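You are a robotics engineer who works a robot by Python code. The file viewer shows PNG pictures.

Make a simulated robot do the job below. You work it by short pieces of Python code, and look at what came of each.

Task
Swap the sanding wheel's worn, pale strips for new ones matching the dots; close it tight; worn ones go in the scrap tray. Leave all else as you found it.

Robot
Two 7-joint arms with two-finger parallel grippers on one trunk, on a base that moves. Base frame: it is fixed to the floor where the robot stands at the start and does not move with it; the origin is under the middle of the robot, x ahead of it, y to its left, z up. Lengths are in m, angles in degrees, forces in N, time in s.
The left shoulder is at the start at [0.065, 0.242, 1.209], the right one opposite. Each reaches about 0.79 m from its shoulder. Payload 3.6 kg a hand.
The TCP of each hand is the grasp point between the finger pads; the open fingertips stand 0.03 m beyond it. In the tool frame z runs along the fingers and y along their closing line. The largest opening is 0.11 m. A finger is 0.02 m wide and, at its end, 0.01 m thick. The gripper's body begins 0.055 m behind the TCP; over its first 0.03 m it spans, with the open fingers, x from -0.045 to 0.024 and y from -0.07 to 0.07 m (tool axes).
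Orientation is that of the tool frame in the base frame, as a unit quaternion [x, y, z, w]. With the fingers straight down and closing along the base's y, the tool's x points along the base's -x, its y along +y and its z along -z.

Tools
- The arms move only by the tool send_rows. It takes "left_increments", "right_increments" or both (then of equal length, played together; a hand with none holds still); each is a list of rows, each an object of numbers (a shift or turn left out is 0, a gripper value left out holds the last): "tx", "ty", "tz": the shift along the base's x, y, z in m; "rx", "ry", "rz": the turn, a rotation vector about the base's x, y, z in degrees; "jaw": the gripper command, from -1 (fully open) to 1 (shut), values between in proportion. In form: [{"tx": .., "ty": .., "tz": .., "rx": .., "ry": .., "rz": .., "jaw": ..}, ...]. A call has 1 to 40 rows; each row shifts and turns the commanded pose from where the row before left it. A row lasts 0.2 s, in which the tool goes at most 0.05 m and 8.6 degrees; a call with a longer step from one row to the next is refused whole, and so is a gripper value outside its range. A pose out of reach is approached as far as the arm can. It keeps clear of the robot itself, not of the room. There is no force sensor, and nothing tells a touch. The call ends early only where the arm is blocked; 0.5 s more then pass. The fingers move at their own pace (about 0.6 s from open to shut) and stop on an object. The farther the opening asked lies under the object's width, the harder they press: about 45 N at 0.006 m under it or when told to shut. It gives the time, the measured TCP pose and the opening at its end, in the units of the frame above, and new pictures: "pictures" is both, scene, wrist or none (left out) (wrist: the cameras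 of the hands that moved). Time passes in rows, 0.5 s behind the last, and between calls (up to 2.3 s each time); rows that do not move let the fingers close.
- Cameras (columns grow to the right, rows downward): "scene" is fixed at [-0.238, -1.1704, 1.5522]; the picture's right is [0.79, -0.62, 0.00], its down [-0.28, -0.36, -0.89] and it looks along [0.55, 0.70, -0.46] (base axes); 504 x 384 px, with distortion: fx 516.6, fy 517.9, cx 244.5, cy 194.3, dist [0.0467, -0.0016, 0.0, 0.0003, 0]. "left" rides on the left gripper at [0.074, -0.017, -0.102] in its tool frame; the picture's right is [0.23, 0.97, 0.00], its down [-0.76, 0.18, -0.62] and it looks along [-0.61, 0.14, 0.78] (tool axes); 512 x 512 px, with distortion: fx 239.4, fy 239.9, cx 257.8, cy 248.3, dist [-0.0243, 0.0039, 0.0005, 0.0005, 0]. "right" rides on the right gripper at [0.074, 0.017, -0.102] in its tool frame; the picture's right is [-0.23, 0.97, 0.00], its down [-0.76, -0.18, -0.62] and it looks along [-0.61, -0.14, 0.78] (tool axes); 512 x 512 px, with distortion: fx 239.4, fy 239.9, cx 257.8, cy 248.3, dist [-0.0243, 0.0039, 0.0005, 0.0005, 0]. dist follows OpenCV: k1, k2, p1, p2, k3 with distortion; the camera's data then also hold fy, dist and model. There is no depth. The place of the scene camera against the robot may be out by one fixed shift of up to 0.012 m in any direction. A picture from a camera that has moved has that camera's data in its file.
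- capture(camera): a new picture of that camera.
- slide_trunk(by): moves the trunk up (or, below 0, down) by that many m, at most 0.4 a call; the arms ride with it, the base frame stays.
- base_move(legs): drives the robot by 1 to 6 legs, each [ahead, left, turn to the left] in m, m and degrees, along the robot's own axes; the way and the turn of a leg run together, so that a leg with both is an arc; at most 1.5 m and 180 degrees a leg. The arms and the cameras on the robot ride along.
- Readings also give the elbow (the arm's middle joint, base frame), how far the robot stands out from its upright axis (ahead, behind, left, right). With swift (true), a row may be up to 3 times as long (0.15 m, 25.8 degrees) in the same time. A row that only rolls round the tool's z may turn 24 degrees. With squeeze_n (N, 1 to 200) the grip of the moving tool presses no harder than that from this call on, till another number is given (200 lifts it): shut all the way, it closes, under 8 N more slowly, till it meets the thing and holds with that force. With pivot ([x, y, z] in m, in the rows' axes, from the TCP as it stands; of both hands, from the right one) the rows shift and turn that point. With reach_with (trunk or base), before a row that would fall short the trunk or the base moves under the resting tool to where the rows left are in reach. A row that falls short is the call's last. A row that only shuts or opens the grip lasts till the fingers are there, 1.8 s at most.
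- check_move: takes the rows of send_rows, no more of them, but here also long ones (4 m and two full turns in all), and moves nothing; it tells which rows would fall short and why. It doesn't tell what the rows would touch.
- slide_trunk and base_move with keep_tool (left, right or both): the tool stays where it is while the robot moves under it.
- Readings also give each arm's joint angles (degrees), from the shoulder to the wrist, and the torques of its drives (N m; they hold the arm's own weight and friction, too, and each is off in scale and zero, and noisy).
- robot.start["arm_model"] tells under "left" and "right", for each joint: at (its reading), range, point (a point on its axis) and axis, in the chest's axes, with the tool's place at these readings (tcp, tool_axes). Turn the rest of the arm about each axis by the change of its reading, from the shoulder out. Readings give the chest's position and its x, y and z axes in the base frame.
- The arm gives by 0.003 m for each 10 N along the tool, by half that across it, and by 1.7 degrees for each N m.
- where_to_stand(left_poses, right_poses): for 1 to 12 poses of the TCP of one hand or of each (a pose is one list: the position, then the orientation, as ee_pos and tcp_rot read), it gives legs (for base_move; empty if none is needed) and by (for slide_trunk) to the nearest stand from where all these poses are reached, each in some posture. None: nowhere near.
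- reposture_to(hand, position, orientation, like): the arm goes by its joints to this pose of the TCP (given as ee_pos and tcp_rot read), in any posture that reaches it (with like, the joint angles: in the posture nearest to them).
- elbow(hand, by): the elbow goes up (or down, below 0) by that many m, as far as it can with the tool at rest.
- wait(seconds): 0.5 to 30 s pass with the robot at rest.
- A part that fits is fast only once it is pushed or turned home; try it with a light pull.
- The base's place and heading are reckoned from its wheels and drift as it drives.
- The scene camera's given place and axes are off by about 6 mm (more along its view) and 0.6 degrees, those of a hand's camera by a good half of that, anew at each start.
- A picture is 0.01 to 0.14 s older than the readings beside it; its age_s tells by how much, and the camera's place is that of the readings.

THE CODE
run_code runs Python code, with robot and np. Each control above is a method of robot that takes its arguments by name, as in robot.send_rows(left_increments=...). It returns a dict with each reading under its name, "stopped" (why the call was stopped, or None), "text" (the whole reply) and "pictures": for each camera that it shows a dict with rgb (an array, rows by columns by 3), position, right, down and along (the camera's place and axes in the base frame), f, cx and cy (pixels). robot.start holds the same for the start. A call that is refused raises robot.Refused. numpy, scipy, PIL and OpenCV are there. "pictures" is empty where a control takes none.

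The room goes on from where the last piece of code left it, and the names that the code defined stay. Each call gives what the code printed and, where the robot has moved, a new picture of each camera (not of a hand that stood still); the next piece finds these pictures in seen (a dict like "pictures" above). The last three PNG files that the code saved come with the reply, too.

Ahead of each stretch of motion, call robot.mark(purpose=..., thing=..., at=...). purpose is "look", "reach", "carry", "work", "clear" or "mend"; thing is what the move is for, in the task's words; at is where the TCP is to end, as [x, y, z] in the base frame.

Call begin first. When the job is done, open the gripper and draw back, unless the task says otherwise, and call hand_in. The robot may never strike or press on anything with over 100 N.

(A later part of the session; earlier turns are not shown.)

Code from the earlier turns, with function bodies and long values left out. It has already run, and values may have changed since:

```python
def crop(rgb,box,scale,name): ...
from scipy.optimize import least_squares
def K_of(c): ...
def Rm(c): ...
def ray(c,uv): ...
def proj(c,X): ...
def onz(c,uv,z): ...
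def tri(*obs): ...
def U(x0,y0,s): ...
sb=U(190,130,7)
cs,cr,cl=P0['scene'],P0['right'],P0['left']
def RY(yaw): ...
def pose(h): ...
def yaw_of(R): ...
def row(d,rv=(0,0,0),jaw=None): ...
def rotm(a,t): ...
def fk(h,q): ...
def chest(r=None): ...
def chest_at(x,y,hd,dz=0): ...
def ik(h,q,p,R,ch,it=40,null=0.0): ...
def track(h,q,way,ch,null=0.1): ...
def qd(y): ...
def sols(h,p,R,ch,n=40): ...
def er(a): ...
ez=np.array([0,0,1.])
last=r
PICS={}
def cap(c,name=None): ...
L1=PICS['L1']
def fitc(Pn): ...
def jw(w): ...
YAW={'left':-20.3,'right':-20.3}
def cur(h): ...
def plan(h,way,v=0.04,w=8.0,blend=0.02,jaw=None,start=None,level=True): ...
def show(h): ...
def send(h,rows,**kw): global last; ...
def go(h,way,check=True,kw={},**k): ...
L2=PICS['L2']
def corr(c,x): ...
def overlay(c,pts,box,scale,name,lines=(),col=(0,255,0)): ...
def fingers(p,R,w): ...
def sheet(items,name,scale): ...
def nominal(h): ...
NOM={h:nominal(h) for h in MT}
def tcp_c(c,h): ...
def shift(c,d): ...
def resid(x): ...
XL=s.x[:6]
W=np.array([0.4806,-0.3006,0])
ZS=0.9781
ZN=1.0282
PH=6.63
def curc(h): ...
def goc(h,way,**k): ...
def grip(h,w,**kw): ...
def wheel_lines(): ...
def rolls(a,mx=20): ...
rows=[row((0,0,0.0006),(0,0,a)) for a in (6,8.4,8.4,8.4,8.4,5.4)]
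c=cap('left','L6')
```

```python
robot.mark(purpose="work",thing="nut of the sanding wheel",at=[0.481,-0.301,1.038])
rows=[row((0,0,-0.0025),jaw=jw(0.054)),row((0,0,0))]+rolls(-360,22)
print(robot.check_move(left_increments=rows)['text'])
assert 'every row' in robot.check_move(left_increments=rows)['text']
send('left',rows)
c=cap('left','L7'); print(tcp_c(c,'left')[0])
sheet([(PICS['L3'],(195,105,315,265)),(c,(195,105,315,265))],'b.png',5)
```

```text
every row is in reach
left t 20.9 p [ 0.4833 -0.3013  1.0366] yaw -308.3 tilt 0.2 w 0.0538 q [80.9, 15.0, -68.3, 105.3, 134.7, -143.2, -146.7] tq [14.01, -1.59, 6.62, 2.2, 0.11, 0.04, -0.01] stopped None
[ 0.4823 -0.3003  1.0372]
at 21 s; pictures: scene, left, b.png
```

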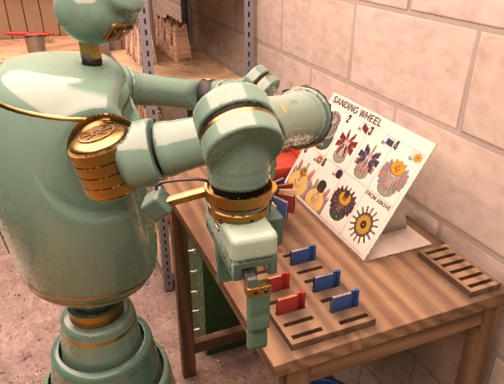

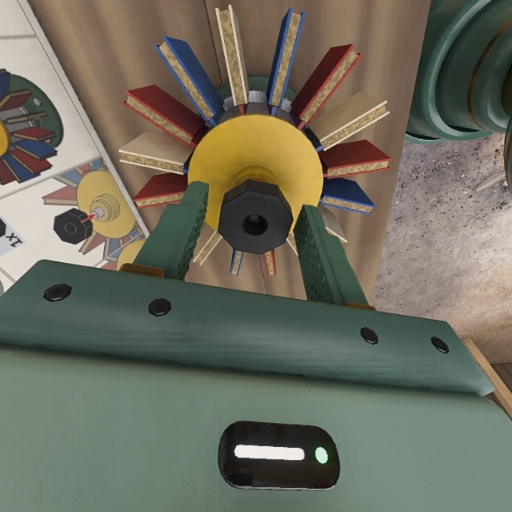

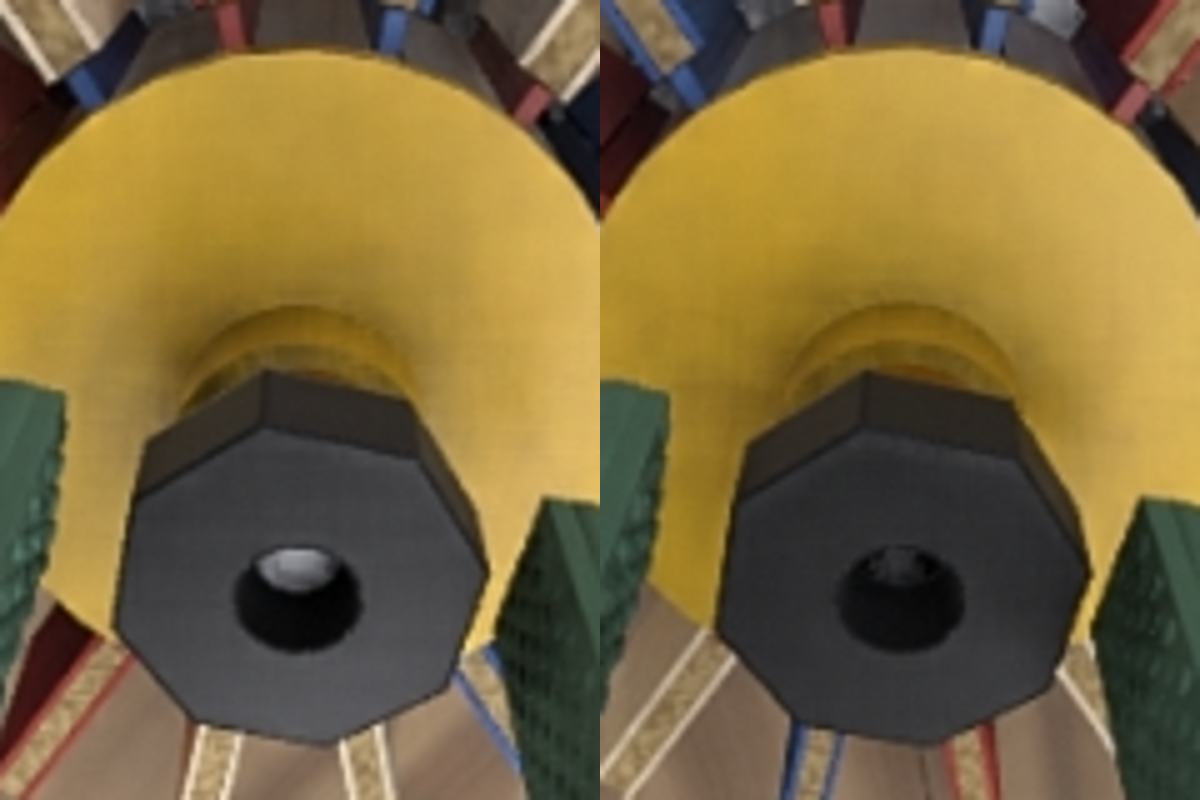

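```python
rows=[row((0,0,0),jaw=1),row((-0.0005,0,0.002),(0,0,8))]+[row((0,0,0),(0,0,a)) for a in [16]+[20]*15+[16]]+[row((0,0,0.001),(0,0,a)) for a in (8.5,7.5,4)]
print(sum(r['rz'] for r in rows))
assert 'every row' in robot.check_move(left_increments=rows)['text']
send('left',rows)
c=cap('left','L8'); print(tcp_c(c,'left')[0])
sheet([(PICS['L6'],(205,105,305,265)),(c,(205,105,305,265))],'b.png',6)
```

```text
360.0
left t 25.8 p [ 0.4806 -0.302   1.0386] yaw 52.0 tilt 0.2 w 0.038 q [135.9, 5.9, -130.0, 105.5, 143.5, -62.0, 161.7] tq [15.38, 3.55, 4.14, -3.19, -0.02, -0.27, 0.0] stopped None
[ 0.4807 -0.3019  1.0392]
at 26 s; pictures: scene, left, b.png
```

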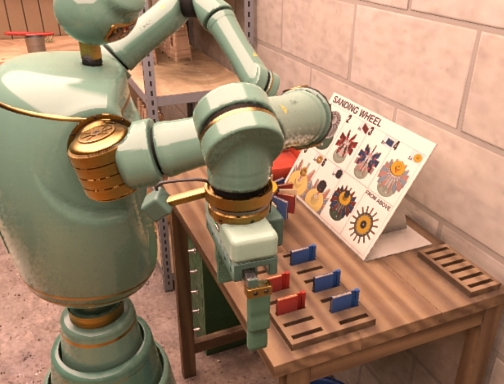

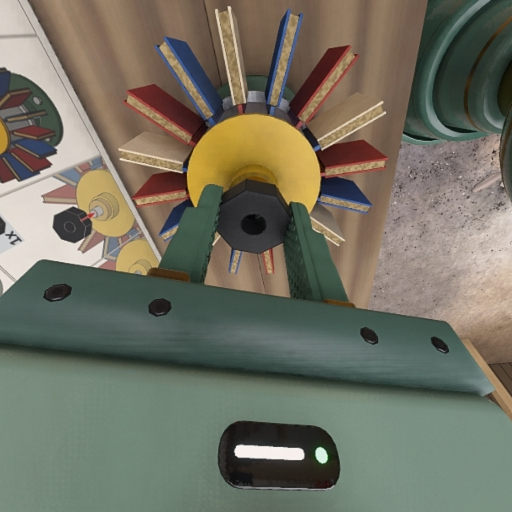

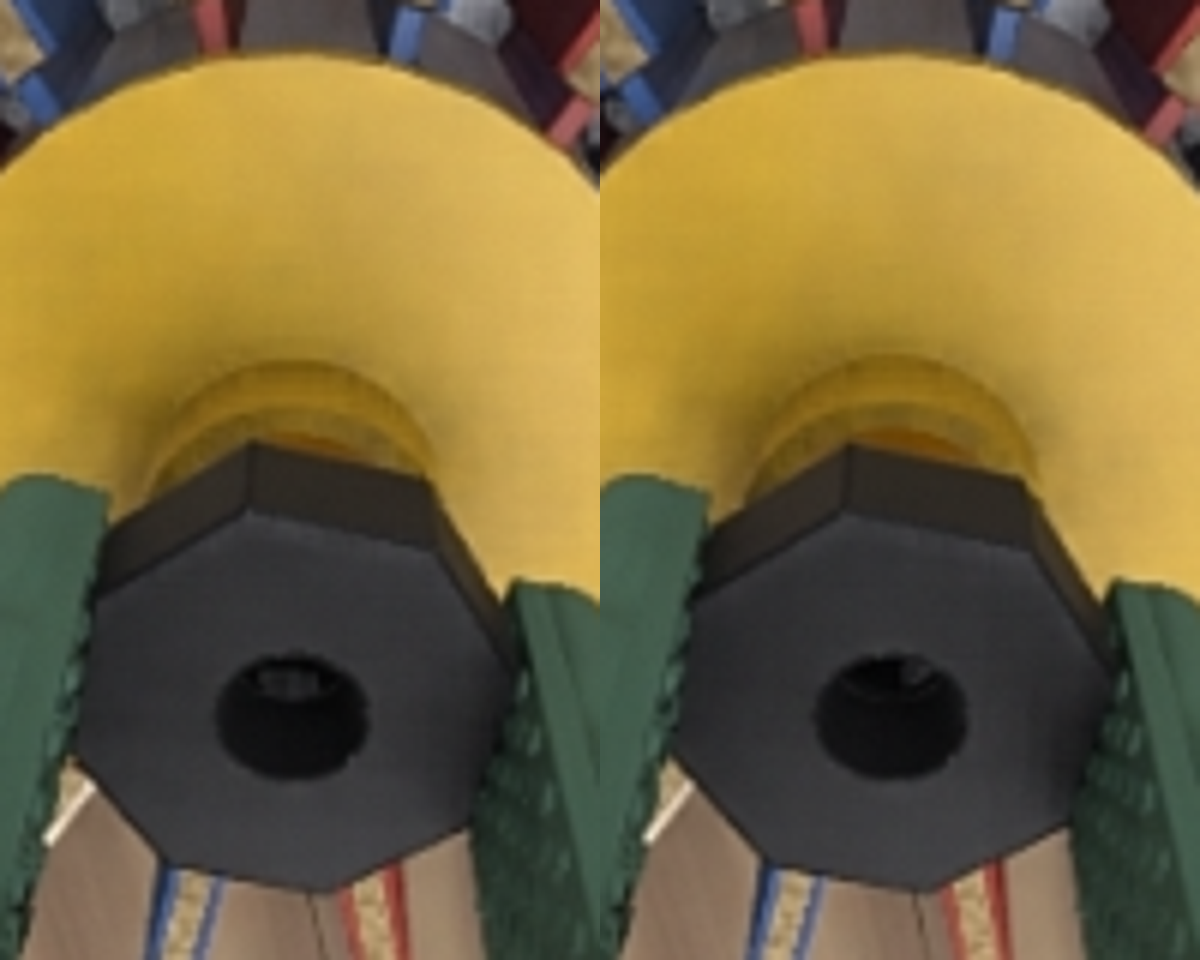

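```python
rows=[row((0,0,-0.003),jaw=jw(0.054)),row((0,0,0))]+rolls(-360,22)
assert 'every row' in robot.check_move(left_increments=rows)['text']
rows2=[row((0,0,0),jaw=1),row((0,0,0.002),(0,0,8))]+[row((0,0,0),(0,0,a)) for a in [16]+[20]*15+[16]]+[row((0,0,0.001),(0,0,a)) for a in (8.5,7.5,4)]
send('left',rows); c=cap('left','L9'); print(tcp_c(c,'left')[0])
assert 'every row' in robot.check_move(left_increments=rows2)['text']
send('left',rows2)
c=cap('left','L10'); print(tcp_c(c,'left')[0])
sheet([(PICS['L8'],(205,105,305,265)),(c,(205,105,305,265))],'b.png',6)
```

```text
left t 30.2 p [ 0.4805 -0.3016  1.0381] yaw -308.5 tilt 0.1 w 0.0536 q [81.6, 15.4, -68.5, 105.7, 135.1, -142.4, -146.8] tq [14.25, -1.2, 6.69, 1.73, 0.19, 0.05, -0.03] stopped None
[ 0.4821 -0.3     1.0389]
left t 35.3 p [ 0.4825 -0.3023  1.0403] yaw 51.8 tilt 0.2 w 0.0379 q [136.8, 5.5, -130.5, 105.8, 144.1, -61.5, 161.2] tq [16.6, 3.6, 5.67, -2.96, 0.5, -0.26, -0.01] stopped None
[ 0.4821 -0.2994  1.0409]
at 35 s; pictures: scene, b.png
```

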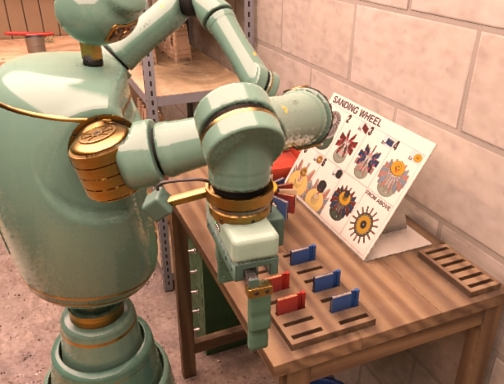

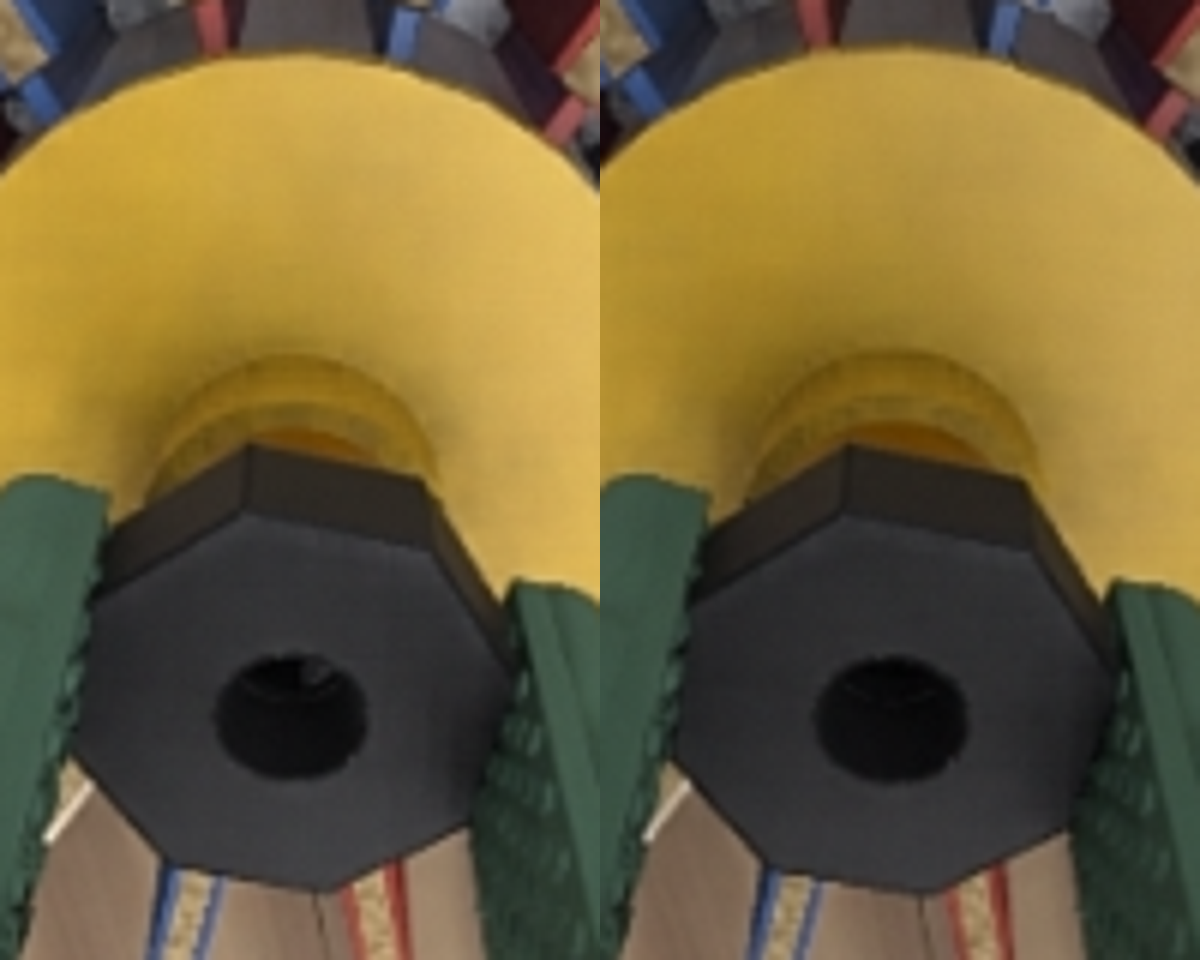

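```python
def stroke(n1,n2):
    rows=[row((0,0,-0.003),jaw=jw(0.054)),row((0,0,0))]+rolls(-360,22)
    assert 'every row' in robot.check_move(left_increments=rows)['text']
    send('left',rows); c=cap('left',n1); print(tcp_c(c,'left')[0])
    assert 'every row' in robot.check_move(left_increments=rows2)['text']
    send('left',rows2)
    c=cap('left',n2); print(tcp_c(c,'left')[0]); return c
c=stroke('L11','L12')
sheet([(PICS['L10'],(205,105,305,265)),(c,(205,105,305,265))],'b.png',6)
```

```text
left t 39.8 p [ 0.4806 -0.301   1.0432] yaw -308.3 tilt 0.3 w 0.0538 q [82.2, 15.3, -68.9, 105.6, 135.6, -142.5, -146.3] tq [14.93, -1.4, 6.23, 1.7, 0.1, 0.17, 0.05] stopped None
[ 0.48   -0.3002  1.0416]
left t 44.9 p [ 0.4829 -0.301   1.0424] yaw 51.6 tilt 0.4 w 0.038 q [137.3, 5.0, -131.0, 105.4, 145.4, -61.4, 159.8] tq [16.48, 3.89, 6.08, -4.65, 0.22, 0.05, 0.04] stopped None
[ 0.481  -0.2995  1.0444]
at 45 s; pictures: scene, b.png
```

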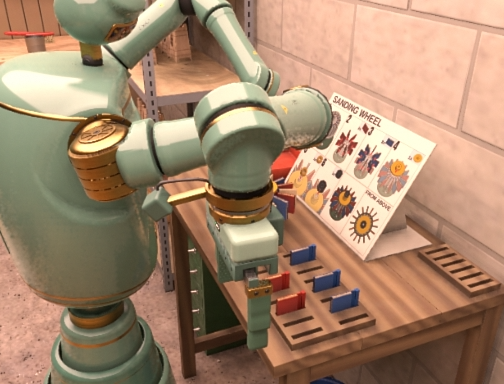

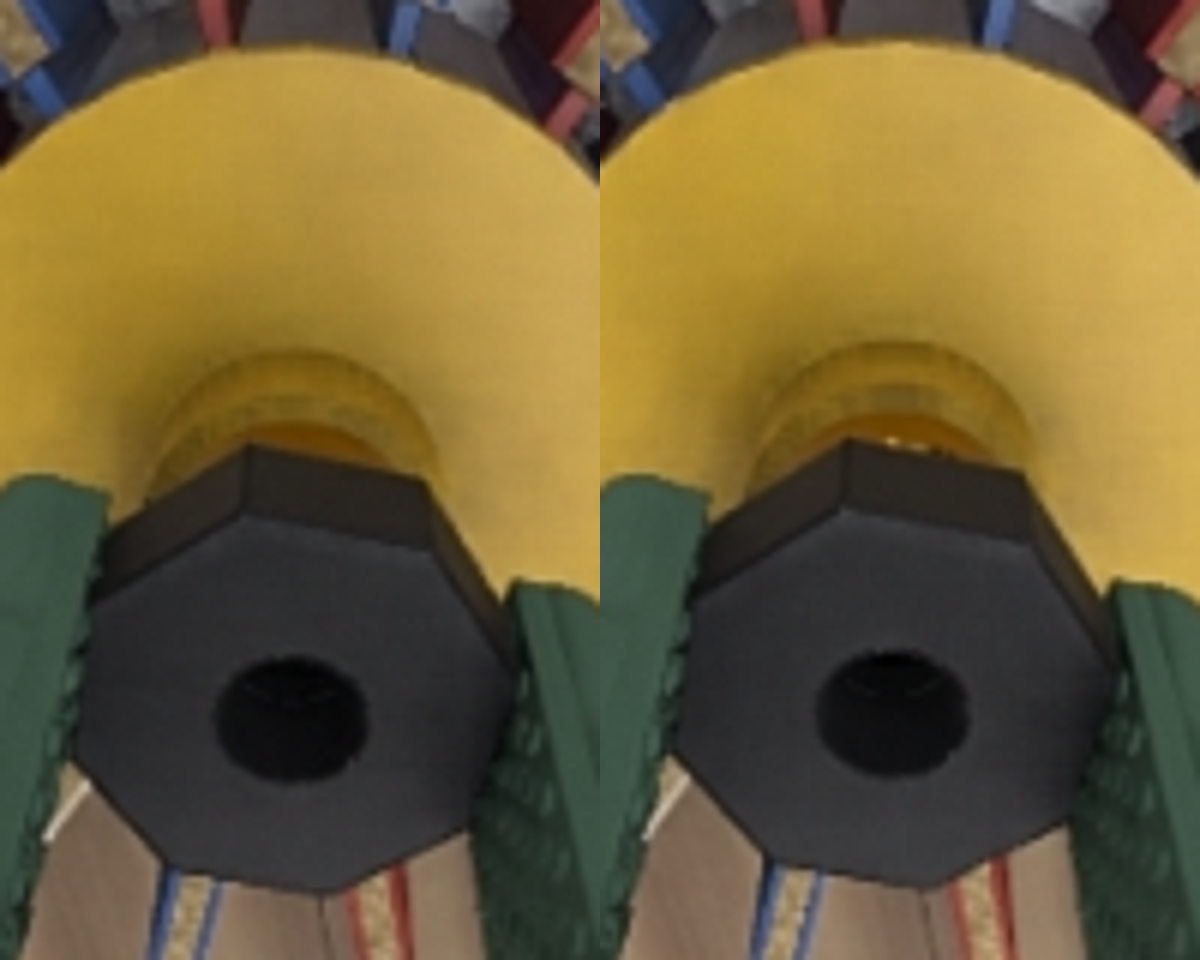

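```python
c=stroke('L13','L14')
sheet([(PICS['L12'],(205,105,305,265)),(c,(205,105,305,265))],'b.png',6)
```

```text
left t 49.2 p [ 0.4826 -0.3009  1.0422] yaw -308.6 tilt 0.2 w 0.0541 q [82.0, 15.4, -68.5, 105.5, 135.5, -142.3, -147.0] tq [14.39, -0.51, 6.28, 1.87, 0.1, 0.14, 0.03] stopped None
[ 0.4809 -0.3004  1.0429]
left t 54.6 p [ 0.4809 -0.301   1.0483] yaw 52.0 tilt 0.3 w 0.038 q [138.1, 5.0, -130.9, 105.2, 146.6, -61.7, 159.3] tq [13.17, 3.24, 4.57, -3.44, 0.06, 0.11, -0.06] stopped None
[ 0.4817 -0.3006  1.0476]
at 55 s; pictures: scene, left, b.png
```

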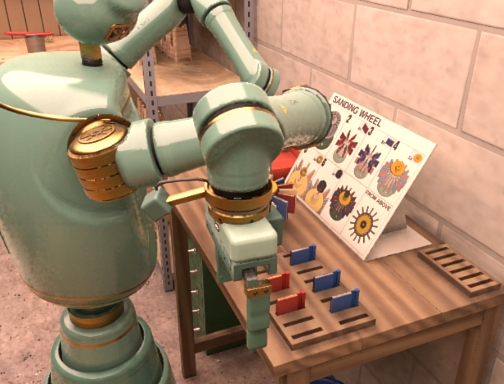

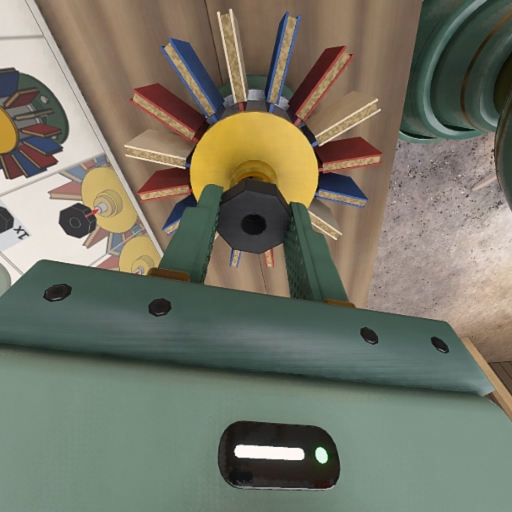

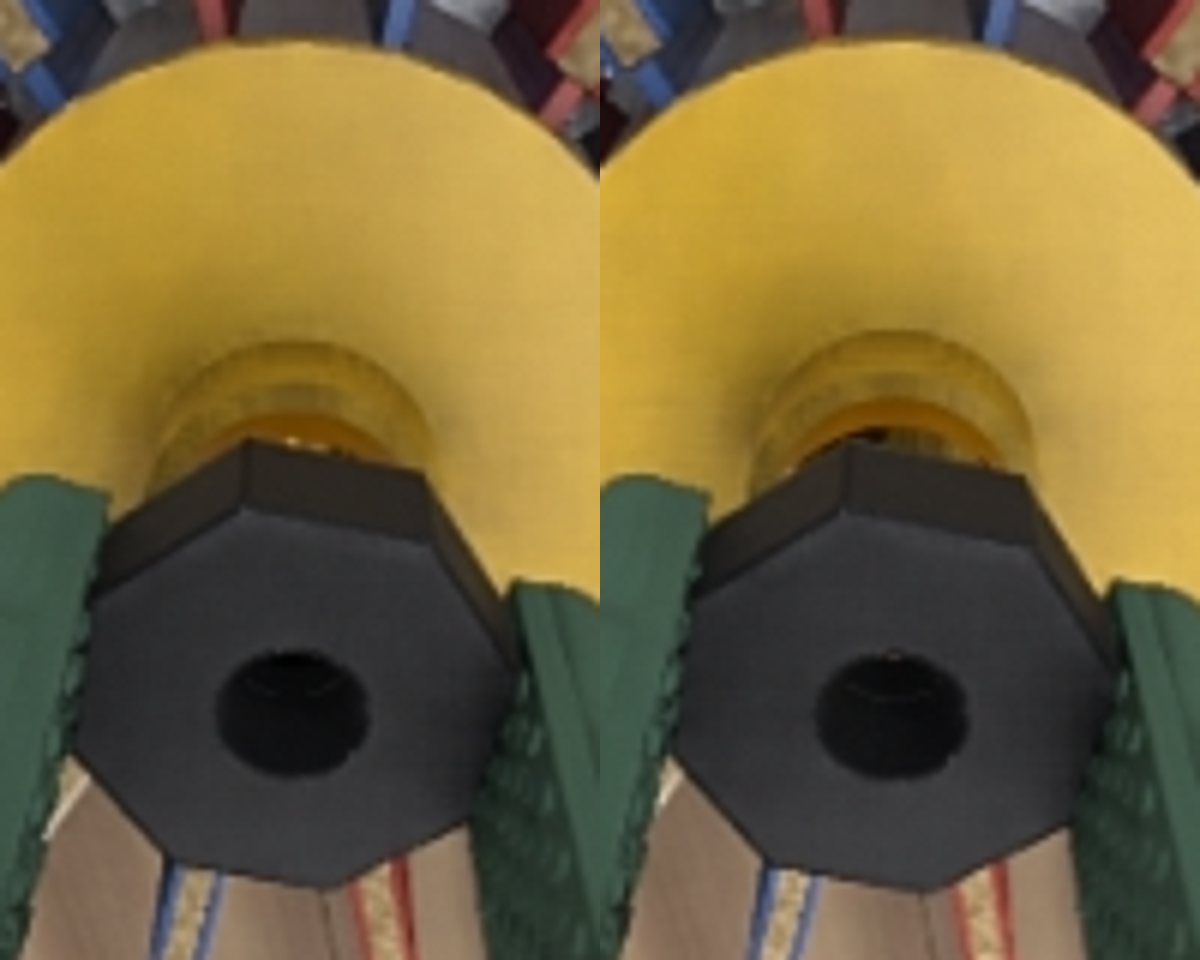

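```python
robot.mark(purpose="carry",thing="nut of the sanding wheel",at=[0.481,-0.301,1.085])
z0=last['left_ee_pos'][2]
send('left',[row((0,0,0.003)),row((0,0,0.005))])
assert last['left_ee_pos'][2]-z0>0.005
send('left',[row((0,0,0.008)),row((0,0,0.014)),row((0,0,0.008))])
c=cap('left','L15'); print(tcp_c(c,'left')[0])
crop(c['rgb'],(190,100,320,270),6,'a.png')
sheet([(L1,(320,235,370,285)),(L2,(45,155,95,205)),(PICS['L3'],(25,170,75,220))],'b.png',8)
sheet([(L1,(165,50,215,100)),(L2,(380,55,430,105)),(PICS['L4'],(385,150,435,200))],'c.png',8)
```

```text
left t 55.3 p [ 0.4806 -0.3021  1.0571] yaw 51.8 tilt 0.3 w 0.038 q [139.0, 5.5, -130.4, 105.3, 147.7, -62.8, 159.3] tq [12.89, 2.66, 4.55, -3.62, 0.16, 0.05, -0.06] stopped None
left t 56.4 p [ 0.4804 -0.3018  1.086 ] yaw 52.0 tilt 0.2 w 0.038 q [141.7, 6.6, -128.3, 104.0, 152.3, -67.7, 158.9] tq [12.95, 3.09, 4.79, -3.95, 0.06, 0.06, -0.01] stopped None
[ 0.4806 -0.302   1.0868]
at 56 s; pictures: scene, left, a.png, b.png, c.png
```

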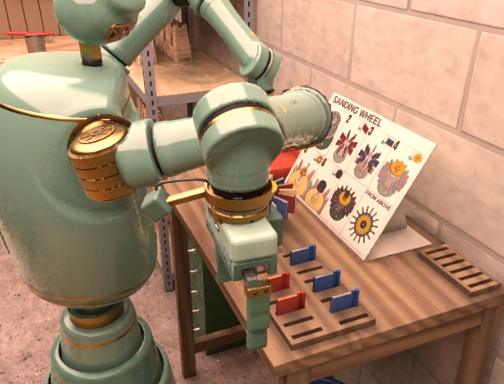

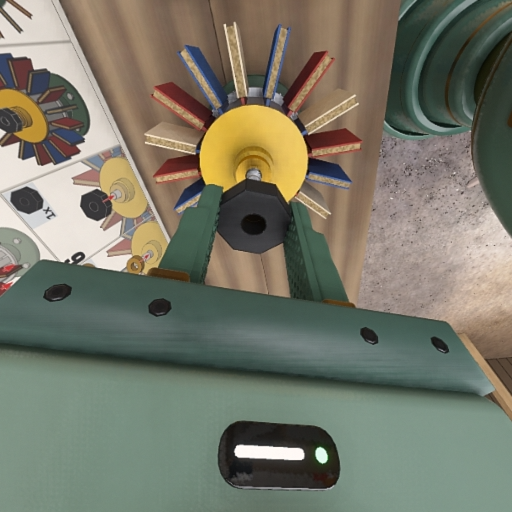

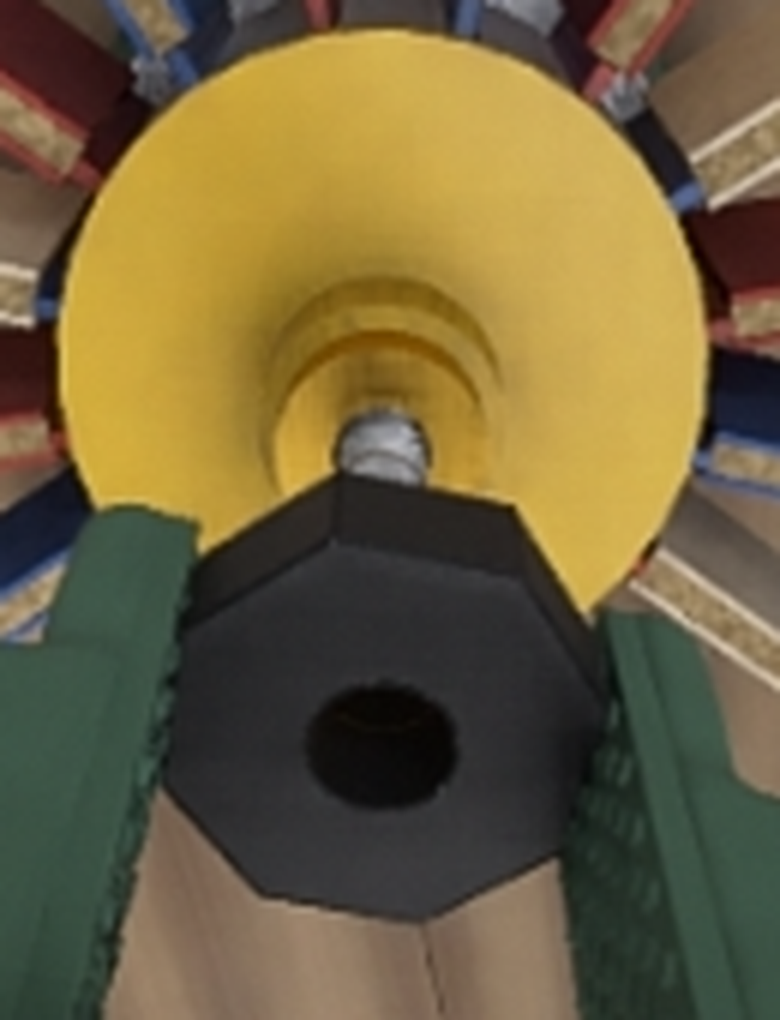

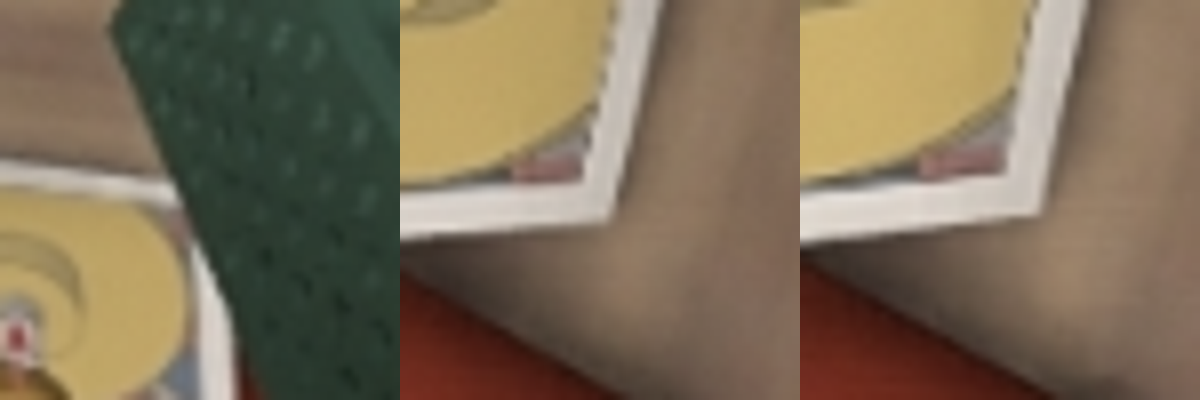

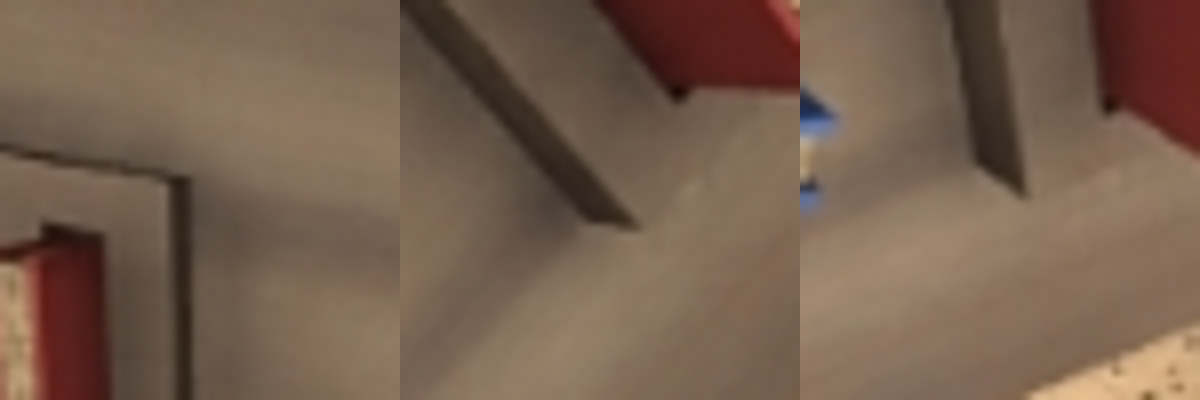

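```python
CL=lambda n:corr(PICS[n],XL)
print('rack bottom',tri((CL('L1'),U(165,50,8)(191,179)),(CL('L2'),U(380,55,8)(186,220)),(CL('L4'),U(385,150,8)(176,166))))
print('rack top',tri((CL('L1'),U(165,50,8)(169,179)),(CL('L2'),U(380,55,8)(242,229)),(CL('L4'),U(385,150,8)(228,199))))
def circ(c0,r,z,n=48): return [np.r_[c0[:2],z]+r*er(a) for a in np.linspace(0,360,n+1)]
def fit_axis_circle(c,pts,z0,ctr=None):
    def f(x):
        Pn=np.array([onz(c,p,x[1]) for p in pts]); return np.linalg.norm(Pn[:,:2]-(W[:2] if ctr is None else ctr),axis=1)-x[0]
    s=least_squares(f,[0.02,z0],x_scale=0.001); return s.x,np.abs(s.fun).max()
a=U(190,100,6); c=CL('L15')
cov=[(60,370),(75,250),(150,130),(260,55),(380,30),(520,55),(640,150),(700,270),(708,370),(680,490),(600,605),(92,508)]
for z in (0.984,0.987,0.99): print(z,fitc([onz(c,a(*p),z) for p in cov])[:2])
ctr=fitc([onz(c,a(*p),0.987) for p in cov])[0]
print('boss base',fit_axis_circle(c,[a(*p) for p in [(270,365),(305,308),(385,277),(460,305),(497,365)]],0.99,ctr))
print('washer bottom',fit_axis_circle(c,[a(*p) for p in [(280,405),(315,352),(382,330),(450,355),(484,405)]],1.0,ctr))
print('washer top',fit_axis_circle(c,[a(*p) for p in [(274,460),(285,405),(320,365),(382,345),(445,368),(480,415),(489,460)]],1.0,ctr))
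for z in (1.0,1.004,1.008): print(z,'washer',fitc([onz(c,a(*p),z) for p in [(274,460),(285,405),(320,365),(382,345),(445,368),(480,415),(489,460)]])[:2],'hole',fitc([onz(c,a(*p),z) for p in [(333,455),(348,420),(382,407),(418,422),(431,455)]])[:2])
o=dict(cs); 
axis=np.array([0.4829,-0.3054])
for nme,p in [('top',(482,283)),('oct bottom front',(490,342)),('collar front',(490,353)),('boss base front',(490,412)),('cover front',(490,462))]:
    for r_ in ([0] if nme=='top' else {'oct bottom front':[0.02],'collar front':[0.014],'boss base front':[0.0165],'cover front':[0.0455]}[nme]):
        oo,d=ray(cs,sb(*p)); t=(np.linalg.norm(axis-oo[:2])-r_)/np.linalg.norm(d[:2]); print(nme,oo[2]+t*d[2]-1.04+1.0282)
crop(cs['rgb'],(240,160,285,205),20,'a.png')
```

```text
rack bottom (array([ 0.3323, -0.4036,  0.8657]), [0.0006, 0.0003, 0.0008])
rack top (array([ 0.3317, -0.404 ,  0.879 ]), [0.0005, 0.0003, 0.0006])
0.984 (array([ 0.4822, -0.2994]), np.float64(0.046618012626697444))
0.987 (array([ 0.4817, -0.3004]), np.float64(0.04593482886458533))
0.99 (array([ 0.4812, -0.3014]), np.float64(0.04525164510248276))
boss base (array([0.0166, 0.9864]), np.float64(0.00014387566462885013))
washer bottom (array([0.0142, 1.0012]), np.float64(0.0002351757515423169))
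washer top (array([0.014, 1.007]), np.float64(0.0004886280813339895))
1.0 washer (array([ 0.4833, -0.2981]), np.float64(0.01455231247057162)) hole (array([ 0.4832, -0.298 ]), np.float64(0.006656036902317967))
1.004 washer (array([ 0.4825, -0.2995]), np.float64(0.01424385250460486)) hole (array([ 0.4824, -0.2994]), np.float64(0.006514951358687102))
1.008 washer (array([ 0.4818, -0.3009]), np.float64(0.01393539253864742)) hole (array([ 0.4817, -0.3009]), np.float64(0.00637386581481542))
top 1.0282216121626262
oct bottom front 1.0155198828544953
collar front 1.0085389689411262
boss base front 0.9873948996736682
cover front 0.9831265395373516
at 56 s; pictures: a.png
```

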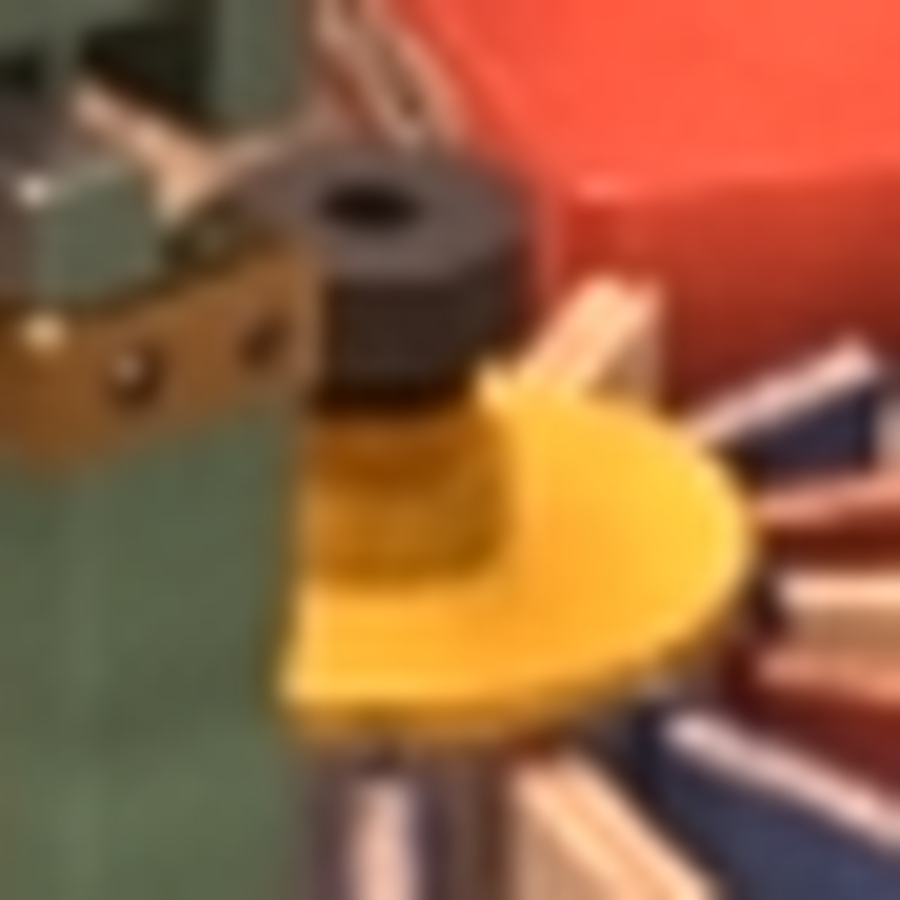

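```python
ZT=0.8655
NUT=np.array([0.565,-0.105,0])
robot.mark(purpose="carry",thing="nut of the sanding wheel",at=[0.565,-0.105,0.895])
goc('left',[(np.array([0.555,-0.13,1.05]),10),(NUT+0.97*ez,0),(NUT+0.915*ez,0,None,0.03),(NUT+0.899*ez,0,None,0.012)])
c=cap('left','L16'); print(tcp_c(c,'left')[0])
```

```text
left t 59.2 p [ 0.5644 -0.1052  0.8988] yaw 0.2 tilt 0.1 w 0.038 q [107.2, 48.0, -125.7, 113.8, 104.4, -72.2, 105.7] tq [13.11, -1.03, 6.55, 0.75, 0.07, 0.17, -0.08] stopped None
[ 0.5636 -0.1035  0.9001]
at 59 s; pictures: scene, left
```

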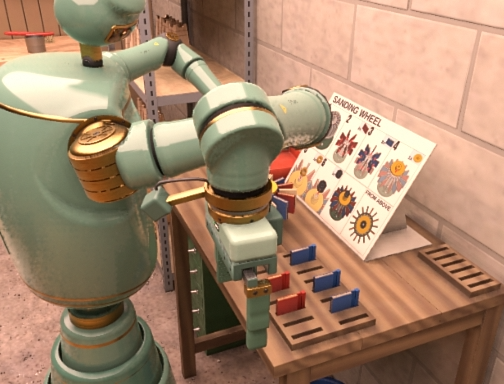

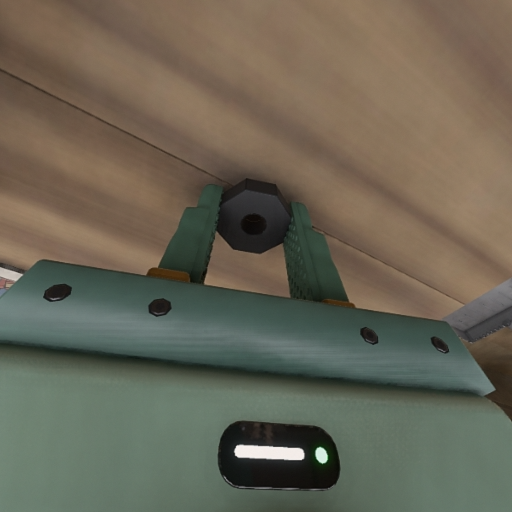

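```python
send('left',[row((0,0,-0.004)),row((0,0,-0.0017))])
c=cap('left','L17'); print(tcp_c(c,'left')[0])
robot.mark(purpose="clear",thing="nut of the sanding wheel",at=[0.565,-0.105,0.894])
grip('left',0.052)
c=cap('left','L18'); print(tcp_c(c,'left')[0]); NUTPOSE=(np.array(last['left_ee_pos']),tcp_c(c,'left')[0])
sheet([(PICS['L16'],(195,160,315,265)),(c,(195,160,315,265))],'b.png',5)
```

```text
left t 60.0 p [ 0.567  -0.1051  0.8948] yaw 0.2 tilt 0.2 w 0.038 q [106.5, 47.9, -125.7, 113.1, 104.0, -71.7, 105.2] tq [12.74, -1.07, 6.51, 0.73, 0.08, 0.16, 0.0] stopped None
[ 0.5648 -0.1043  0.8946]
left t 60.7 p [ 0.567  -0.105   0.8949] yaw 0.2 tilt 0.1 w 0.0519 q [106.5, 47.9, -125.7, 113.1, 104.0, -71.7, 105.2] tq [13.24, -0.61, 5.99, 1.01, 0.06, 0.05, -0.03] stopped None
[ 0.5648 -0.1043  0.8947]
at 61 s; pictures: scene, left, b.png
```

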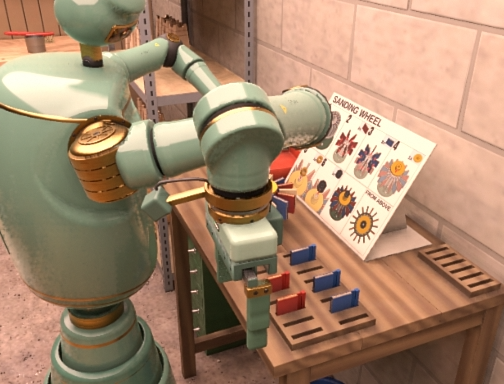

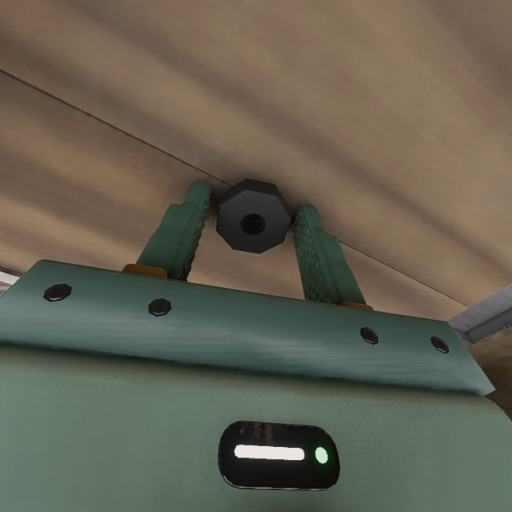

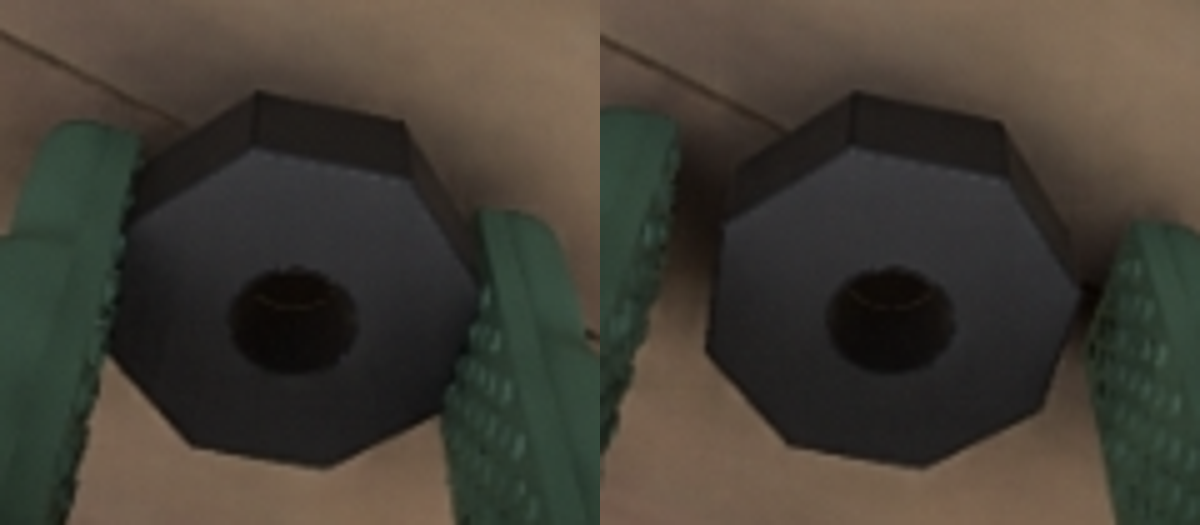

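```python
W=np.array([0.4811,-0.3004,0])
robot.mark(purpose="reach",thing="cover of the sanding wheel",at=[0.481,-0.300,1.016])
goc('left',[(NUT+0.96*ez,0),(np.array([0.545,-0.15,1.065]),0),(W+1.07*ez,0),(W+1.04*ez,0,None,0.025),(W+1.016*ez,0,None,0.015)])
c=cap('left','L19'); print(tcp_c(c,'left')[0])
pc,Rc=tcp_c(c,'left')
overlay(CL('L19'),[],(170,110,340,290),6,'a.png',[circ(pc,0.0165,0.9865),circ(pc,0.0165,1.001),circ(pc,0.014,1.007),circ(pc,0.005,1.019)])
```

```text
left t 63.7 p [ 0.4825 -0.2992  1.0167] yaw -0.3 tilt 0.2 w 0.0519 q [120.8, 14.1, -116.2, 106.3, 129.6, -77.3, 125.0] tq [13.88, 1.63, 6.38, -1.35, 0.03, 0.13, 0.01] stopped None
[ 0.481  -0.2982  1.0177]
at 64 s; pictures: scene, left, a.png
```

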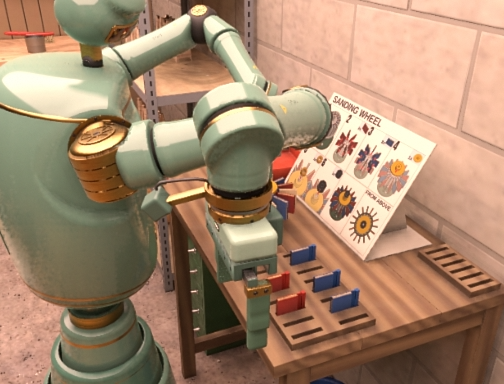

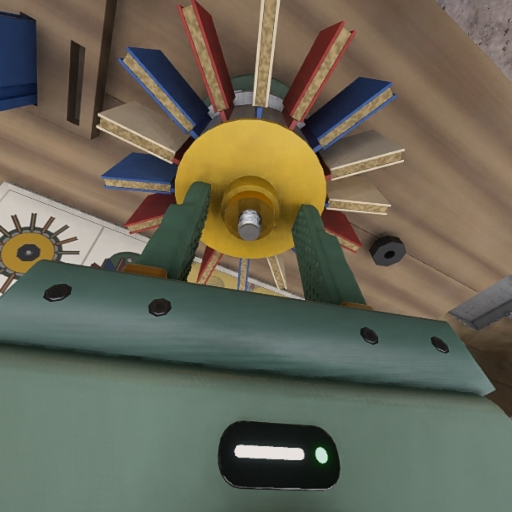

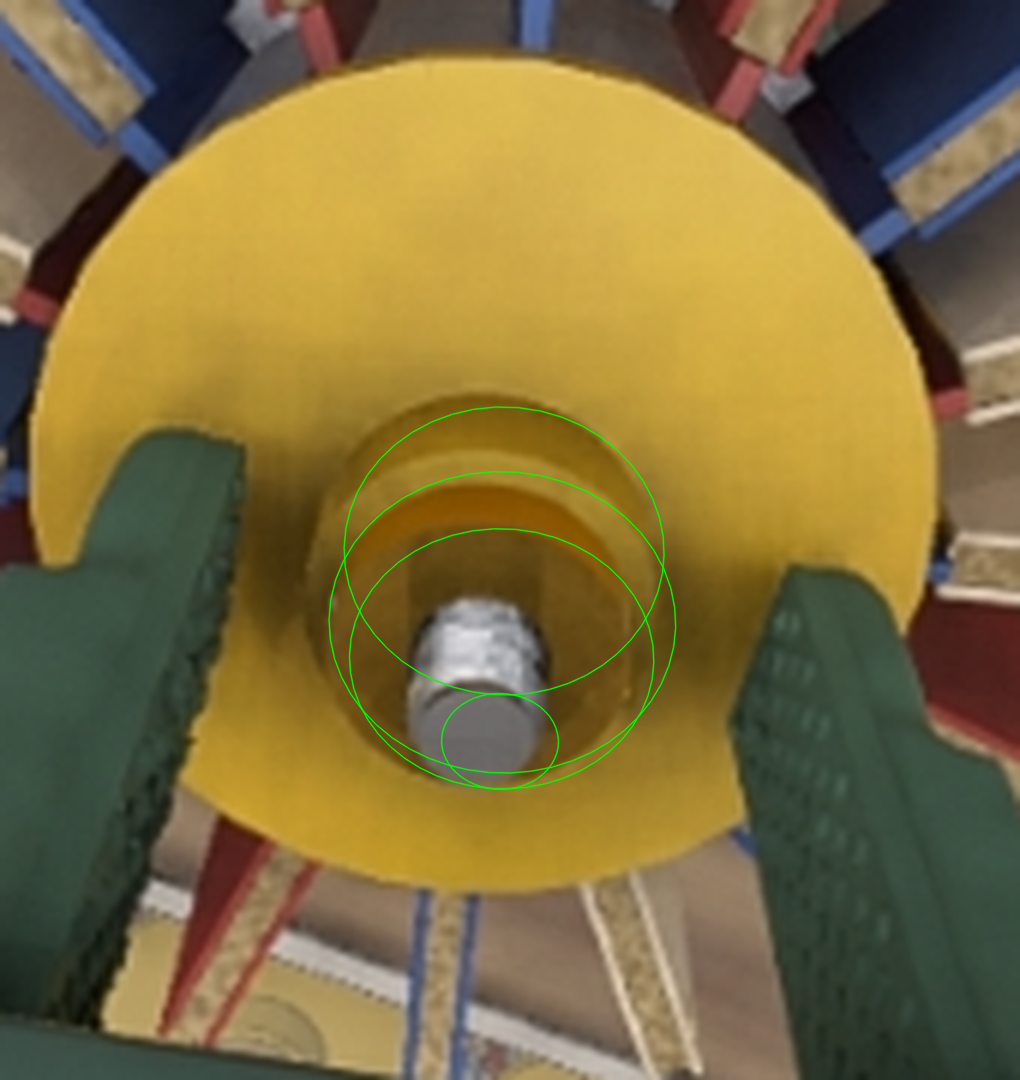

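```python
CAMT={'left':corr(NOM['left'],XL)}
a=U(170,110,6); ct=CAMT['left']
cov=[(31,450),(45,350),(100,240),(200,145),(330,80),(480,57),(640,80),(770,160),(880,290),(925,390),(937,480),(920,610),(730,830),(600,880),(480,893),(330,865),(200,797),(38,530)]
for z in (0.028,0.030,0.032): print(z,fitc([onz(ct,a(*p),z) for p in cov])[:2])
sp=[(425,735),(440,703),(479,688),(520,705),(535,738),(520,770),(478,786),(440,770)]
for z in (-0.004,-0.002,0.0): print('spindle',z,fitc([onz(ct,a(*p),z) for p in sp])[:2])
wb=[(350,570),(400,510),(480,485),(560,505),(605,550)]
for z in (0.014,0.016,0.018): print('washer bottom',z,fitc([onz(ct,a(*p),z) for p in wb])[:2])
bt=[(306,600),(330,520),(390,470),(475,449),(560,470),(620,520),(645,600)]
for z in (0.014,0.016,0.018): print('boss top',z,fitc([onz(ct,a(*p),z) for p in bt])[:2])
```

```text
0.028 (array([ 0.0019, -0.0023]), np.float64(0.04498299101715978))
0.03 (array([ 0.0008, -0.0021]), np.float64(0.04567504151595908))
0.032 (array([-0.0002, -0.002 ]), np.float64(0.04636709201475838))
spindle -0.004 (array([ 0.0019, -0.0021]), np.float64(0.0047399187264482575))
spindle -0.002 (array([ 0.0005, -0.0018]), np.float64(0.004836652592950537))
spindle 0.0 (array([-0.0009, -0.0016]), np.float64(0.004933386459452761))
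washer bottom 0.014 (array([ 0.0031, -0.0024]), np.float64(0.012846364041223819))
washer bottom 0.016 (array([ 0.002 , -0.0022]), np.float64(0.013067854684418243))
washer bottom 0.018 (array([ 0.0008, -0.002 ]), np.float64(0.013289345327612714))
boss top 0.014 (array([ 0.0035, -0.0032]), np.float64(0.015606261360276649))
boss top 0.016 (array([ 0.0024, -0.003 ]), np.float64(0.015875336785467462))
boss top 0.018 (array([ 0.0012, -0.0028]), np.float64(0.016144412210658276))
at 64 s; pictures: none, as the robot has not moved
```

```python
CMD={'left':[W+np.array([0.0005,0.002,1.0172]),-0.2]}; LOG={'left':[],'right':[]}
def send(h,rows,**kw):
    global last
    for i in range(0,len(rows),40):
        r=robot.send_rows(**{h+'_increments':rows[i:i+40]},**kw); last=r
        YAW[h]+=sum(a['rz'] for a in rows[i:i+40])
        if h in CMD:
            CMD[h][0]=CMD[h][0]+np.array([[a['tx'],a['ty'],a['tz']] for a in rows[i:i+40]]).sum(0); CMD[h][1]+=sum(a['rz'] for a in rows[i:i+40])
        if r['stopped']: print('STOP',r['stopped']); break
    p,y,R=cur(h); c=cap(h); pc,Rc=tcp_c(c,h); PICS['last'+h]=c
    if h in CMD:
        Rd=RY(CMD[h][1]); e=(R*Rd.inv()).as_rotvec(degrees=True); ec=(Rc*Rd.inv()).as_rotvec(degrees=True)
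        LOG[h].append((p-CMD[h][0],pc-CMD[h][0],e,ec))
        print(h,'t',last['clock'],'cmd',CMD[h][0],'%.1f'%CMD[h][1],'| read-cmd mm',((p-CMD[h][0])*1e3).round(1),'cam-cmd',((pc-CMD[h][0])*1e3).round(1),'rot',e.round(1),ec.round(1),'w',last[h+'_width'],'\n    q',last[h+'_joint angles'],'tq',last[h+'_joint torques'])
    else: show(h)
    return r
def gom(h,way,**k): return go(h,way,start=(CMD[h][0],CMD[h][1],RY(CMD[h][1])),**k)
robot.mark(purpose="reach",thing="cover of the sanding wheel",at=[0.481,-0.300,1.015])
send('left',[row((-0.0005,-0.002,-0.002)),row((0,0,0)),row((0,0,0),jaw=1)],squeeze_n=30)
PICS['L20']=PICS['lastleft']
robot.mark(purpose="carry",thing="cover of the sanding wheel",at=[0.481,-0.300,1.075])
send('left',[row((0,0,0.002)),row((0,0,0.004)),row((0,0,0.004))])
PICS['L21']=PICS['lastleft']
sheet([(PICS['L20'],(170,100,340,290)),(PICS['L21'],(170,100,340,290))],'b.png',4)
```

```text
left t 65.1 cmd [ 0.4811 -0.3004  1.0152] -0.2 | read-cmd mm [-0.1 -1.3 -1.8] cam-cmd [-0.5 -0.3 -1.2] rot [ 0.   0.  -0.1] [-0.1  0.1 -0.1] w 0.0324 
    q [120.3, 13.5, -116.3, 105.8, 129.5, -77.1, 125.0] tq [13.93, 1.53, 6.48, -1.95, 0.17, -0.02, -0.04]
left t 66.1 cmd [ 0.4811 -0.3004  1.0252] -0.2 | read-cmd mm [ 0.6 -0.7 -2.7] cam-cmd [-0.2 -1.4 -1.7] rot [ 0.   0.  -0.1] [-0.   0.1 -0.2] w 0.0324 
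    q [121.4, 13.7, -115.8, 105.9, 130.9, -77.9, 124.9] tq [14.5, 1.94, 6.89, -1.34, 0.17, 0.26, 0.02]
at 66 s; pictures: scene, left, b.png
```

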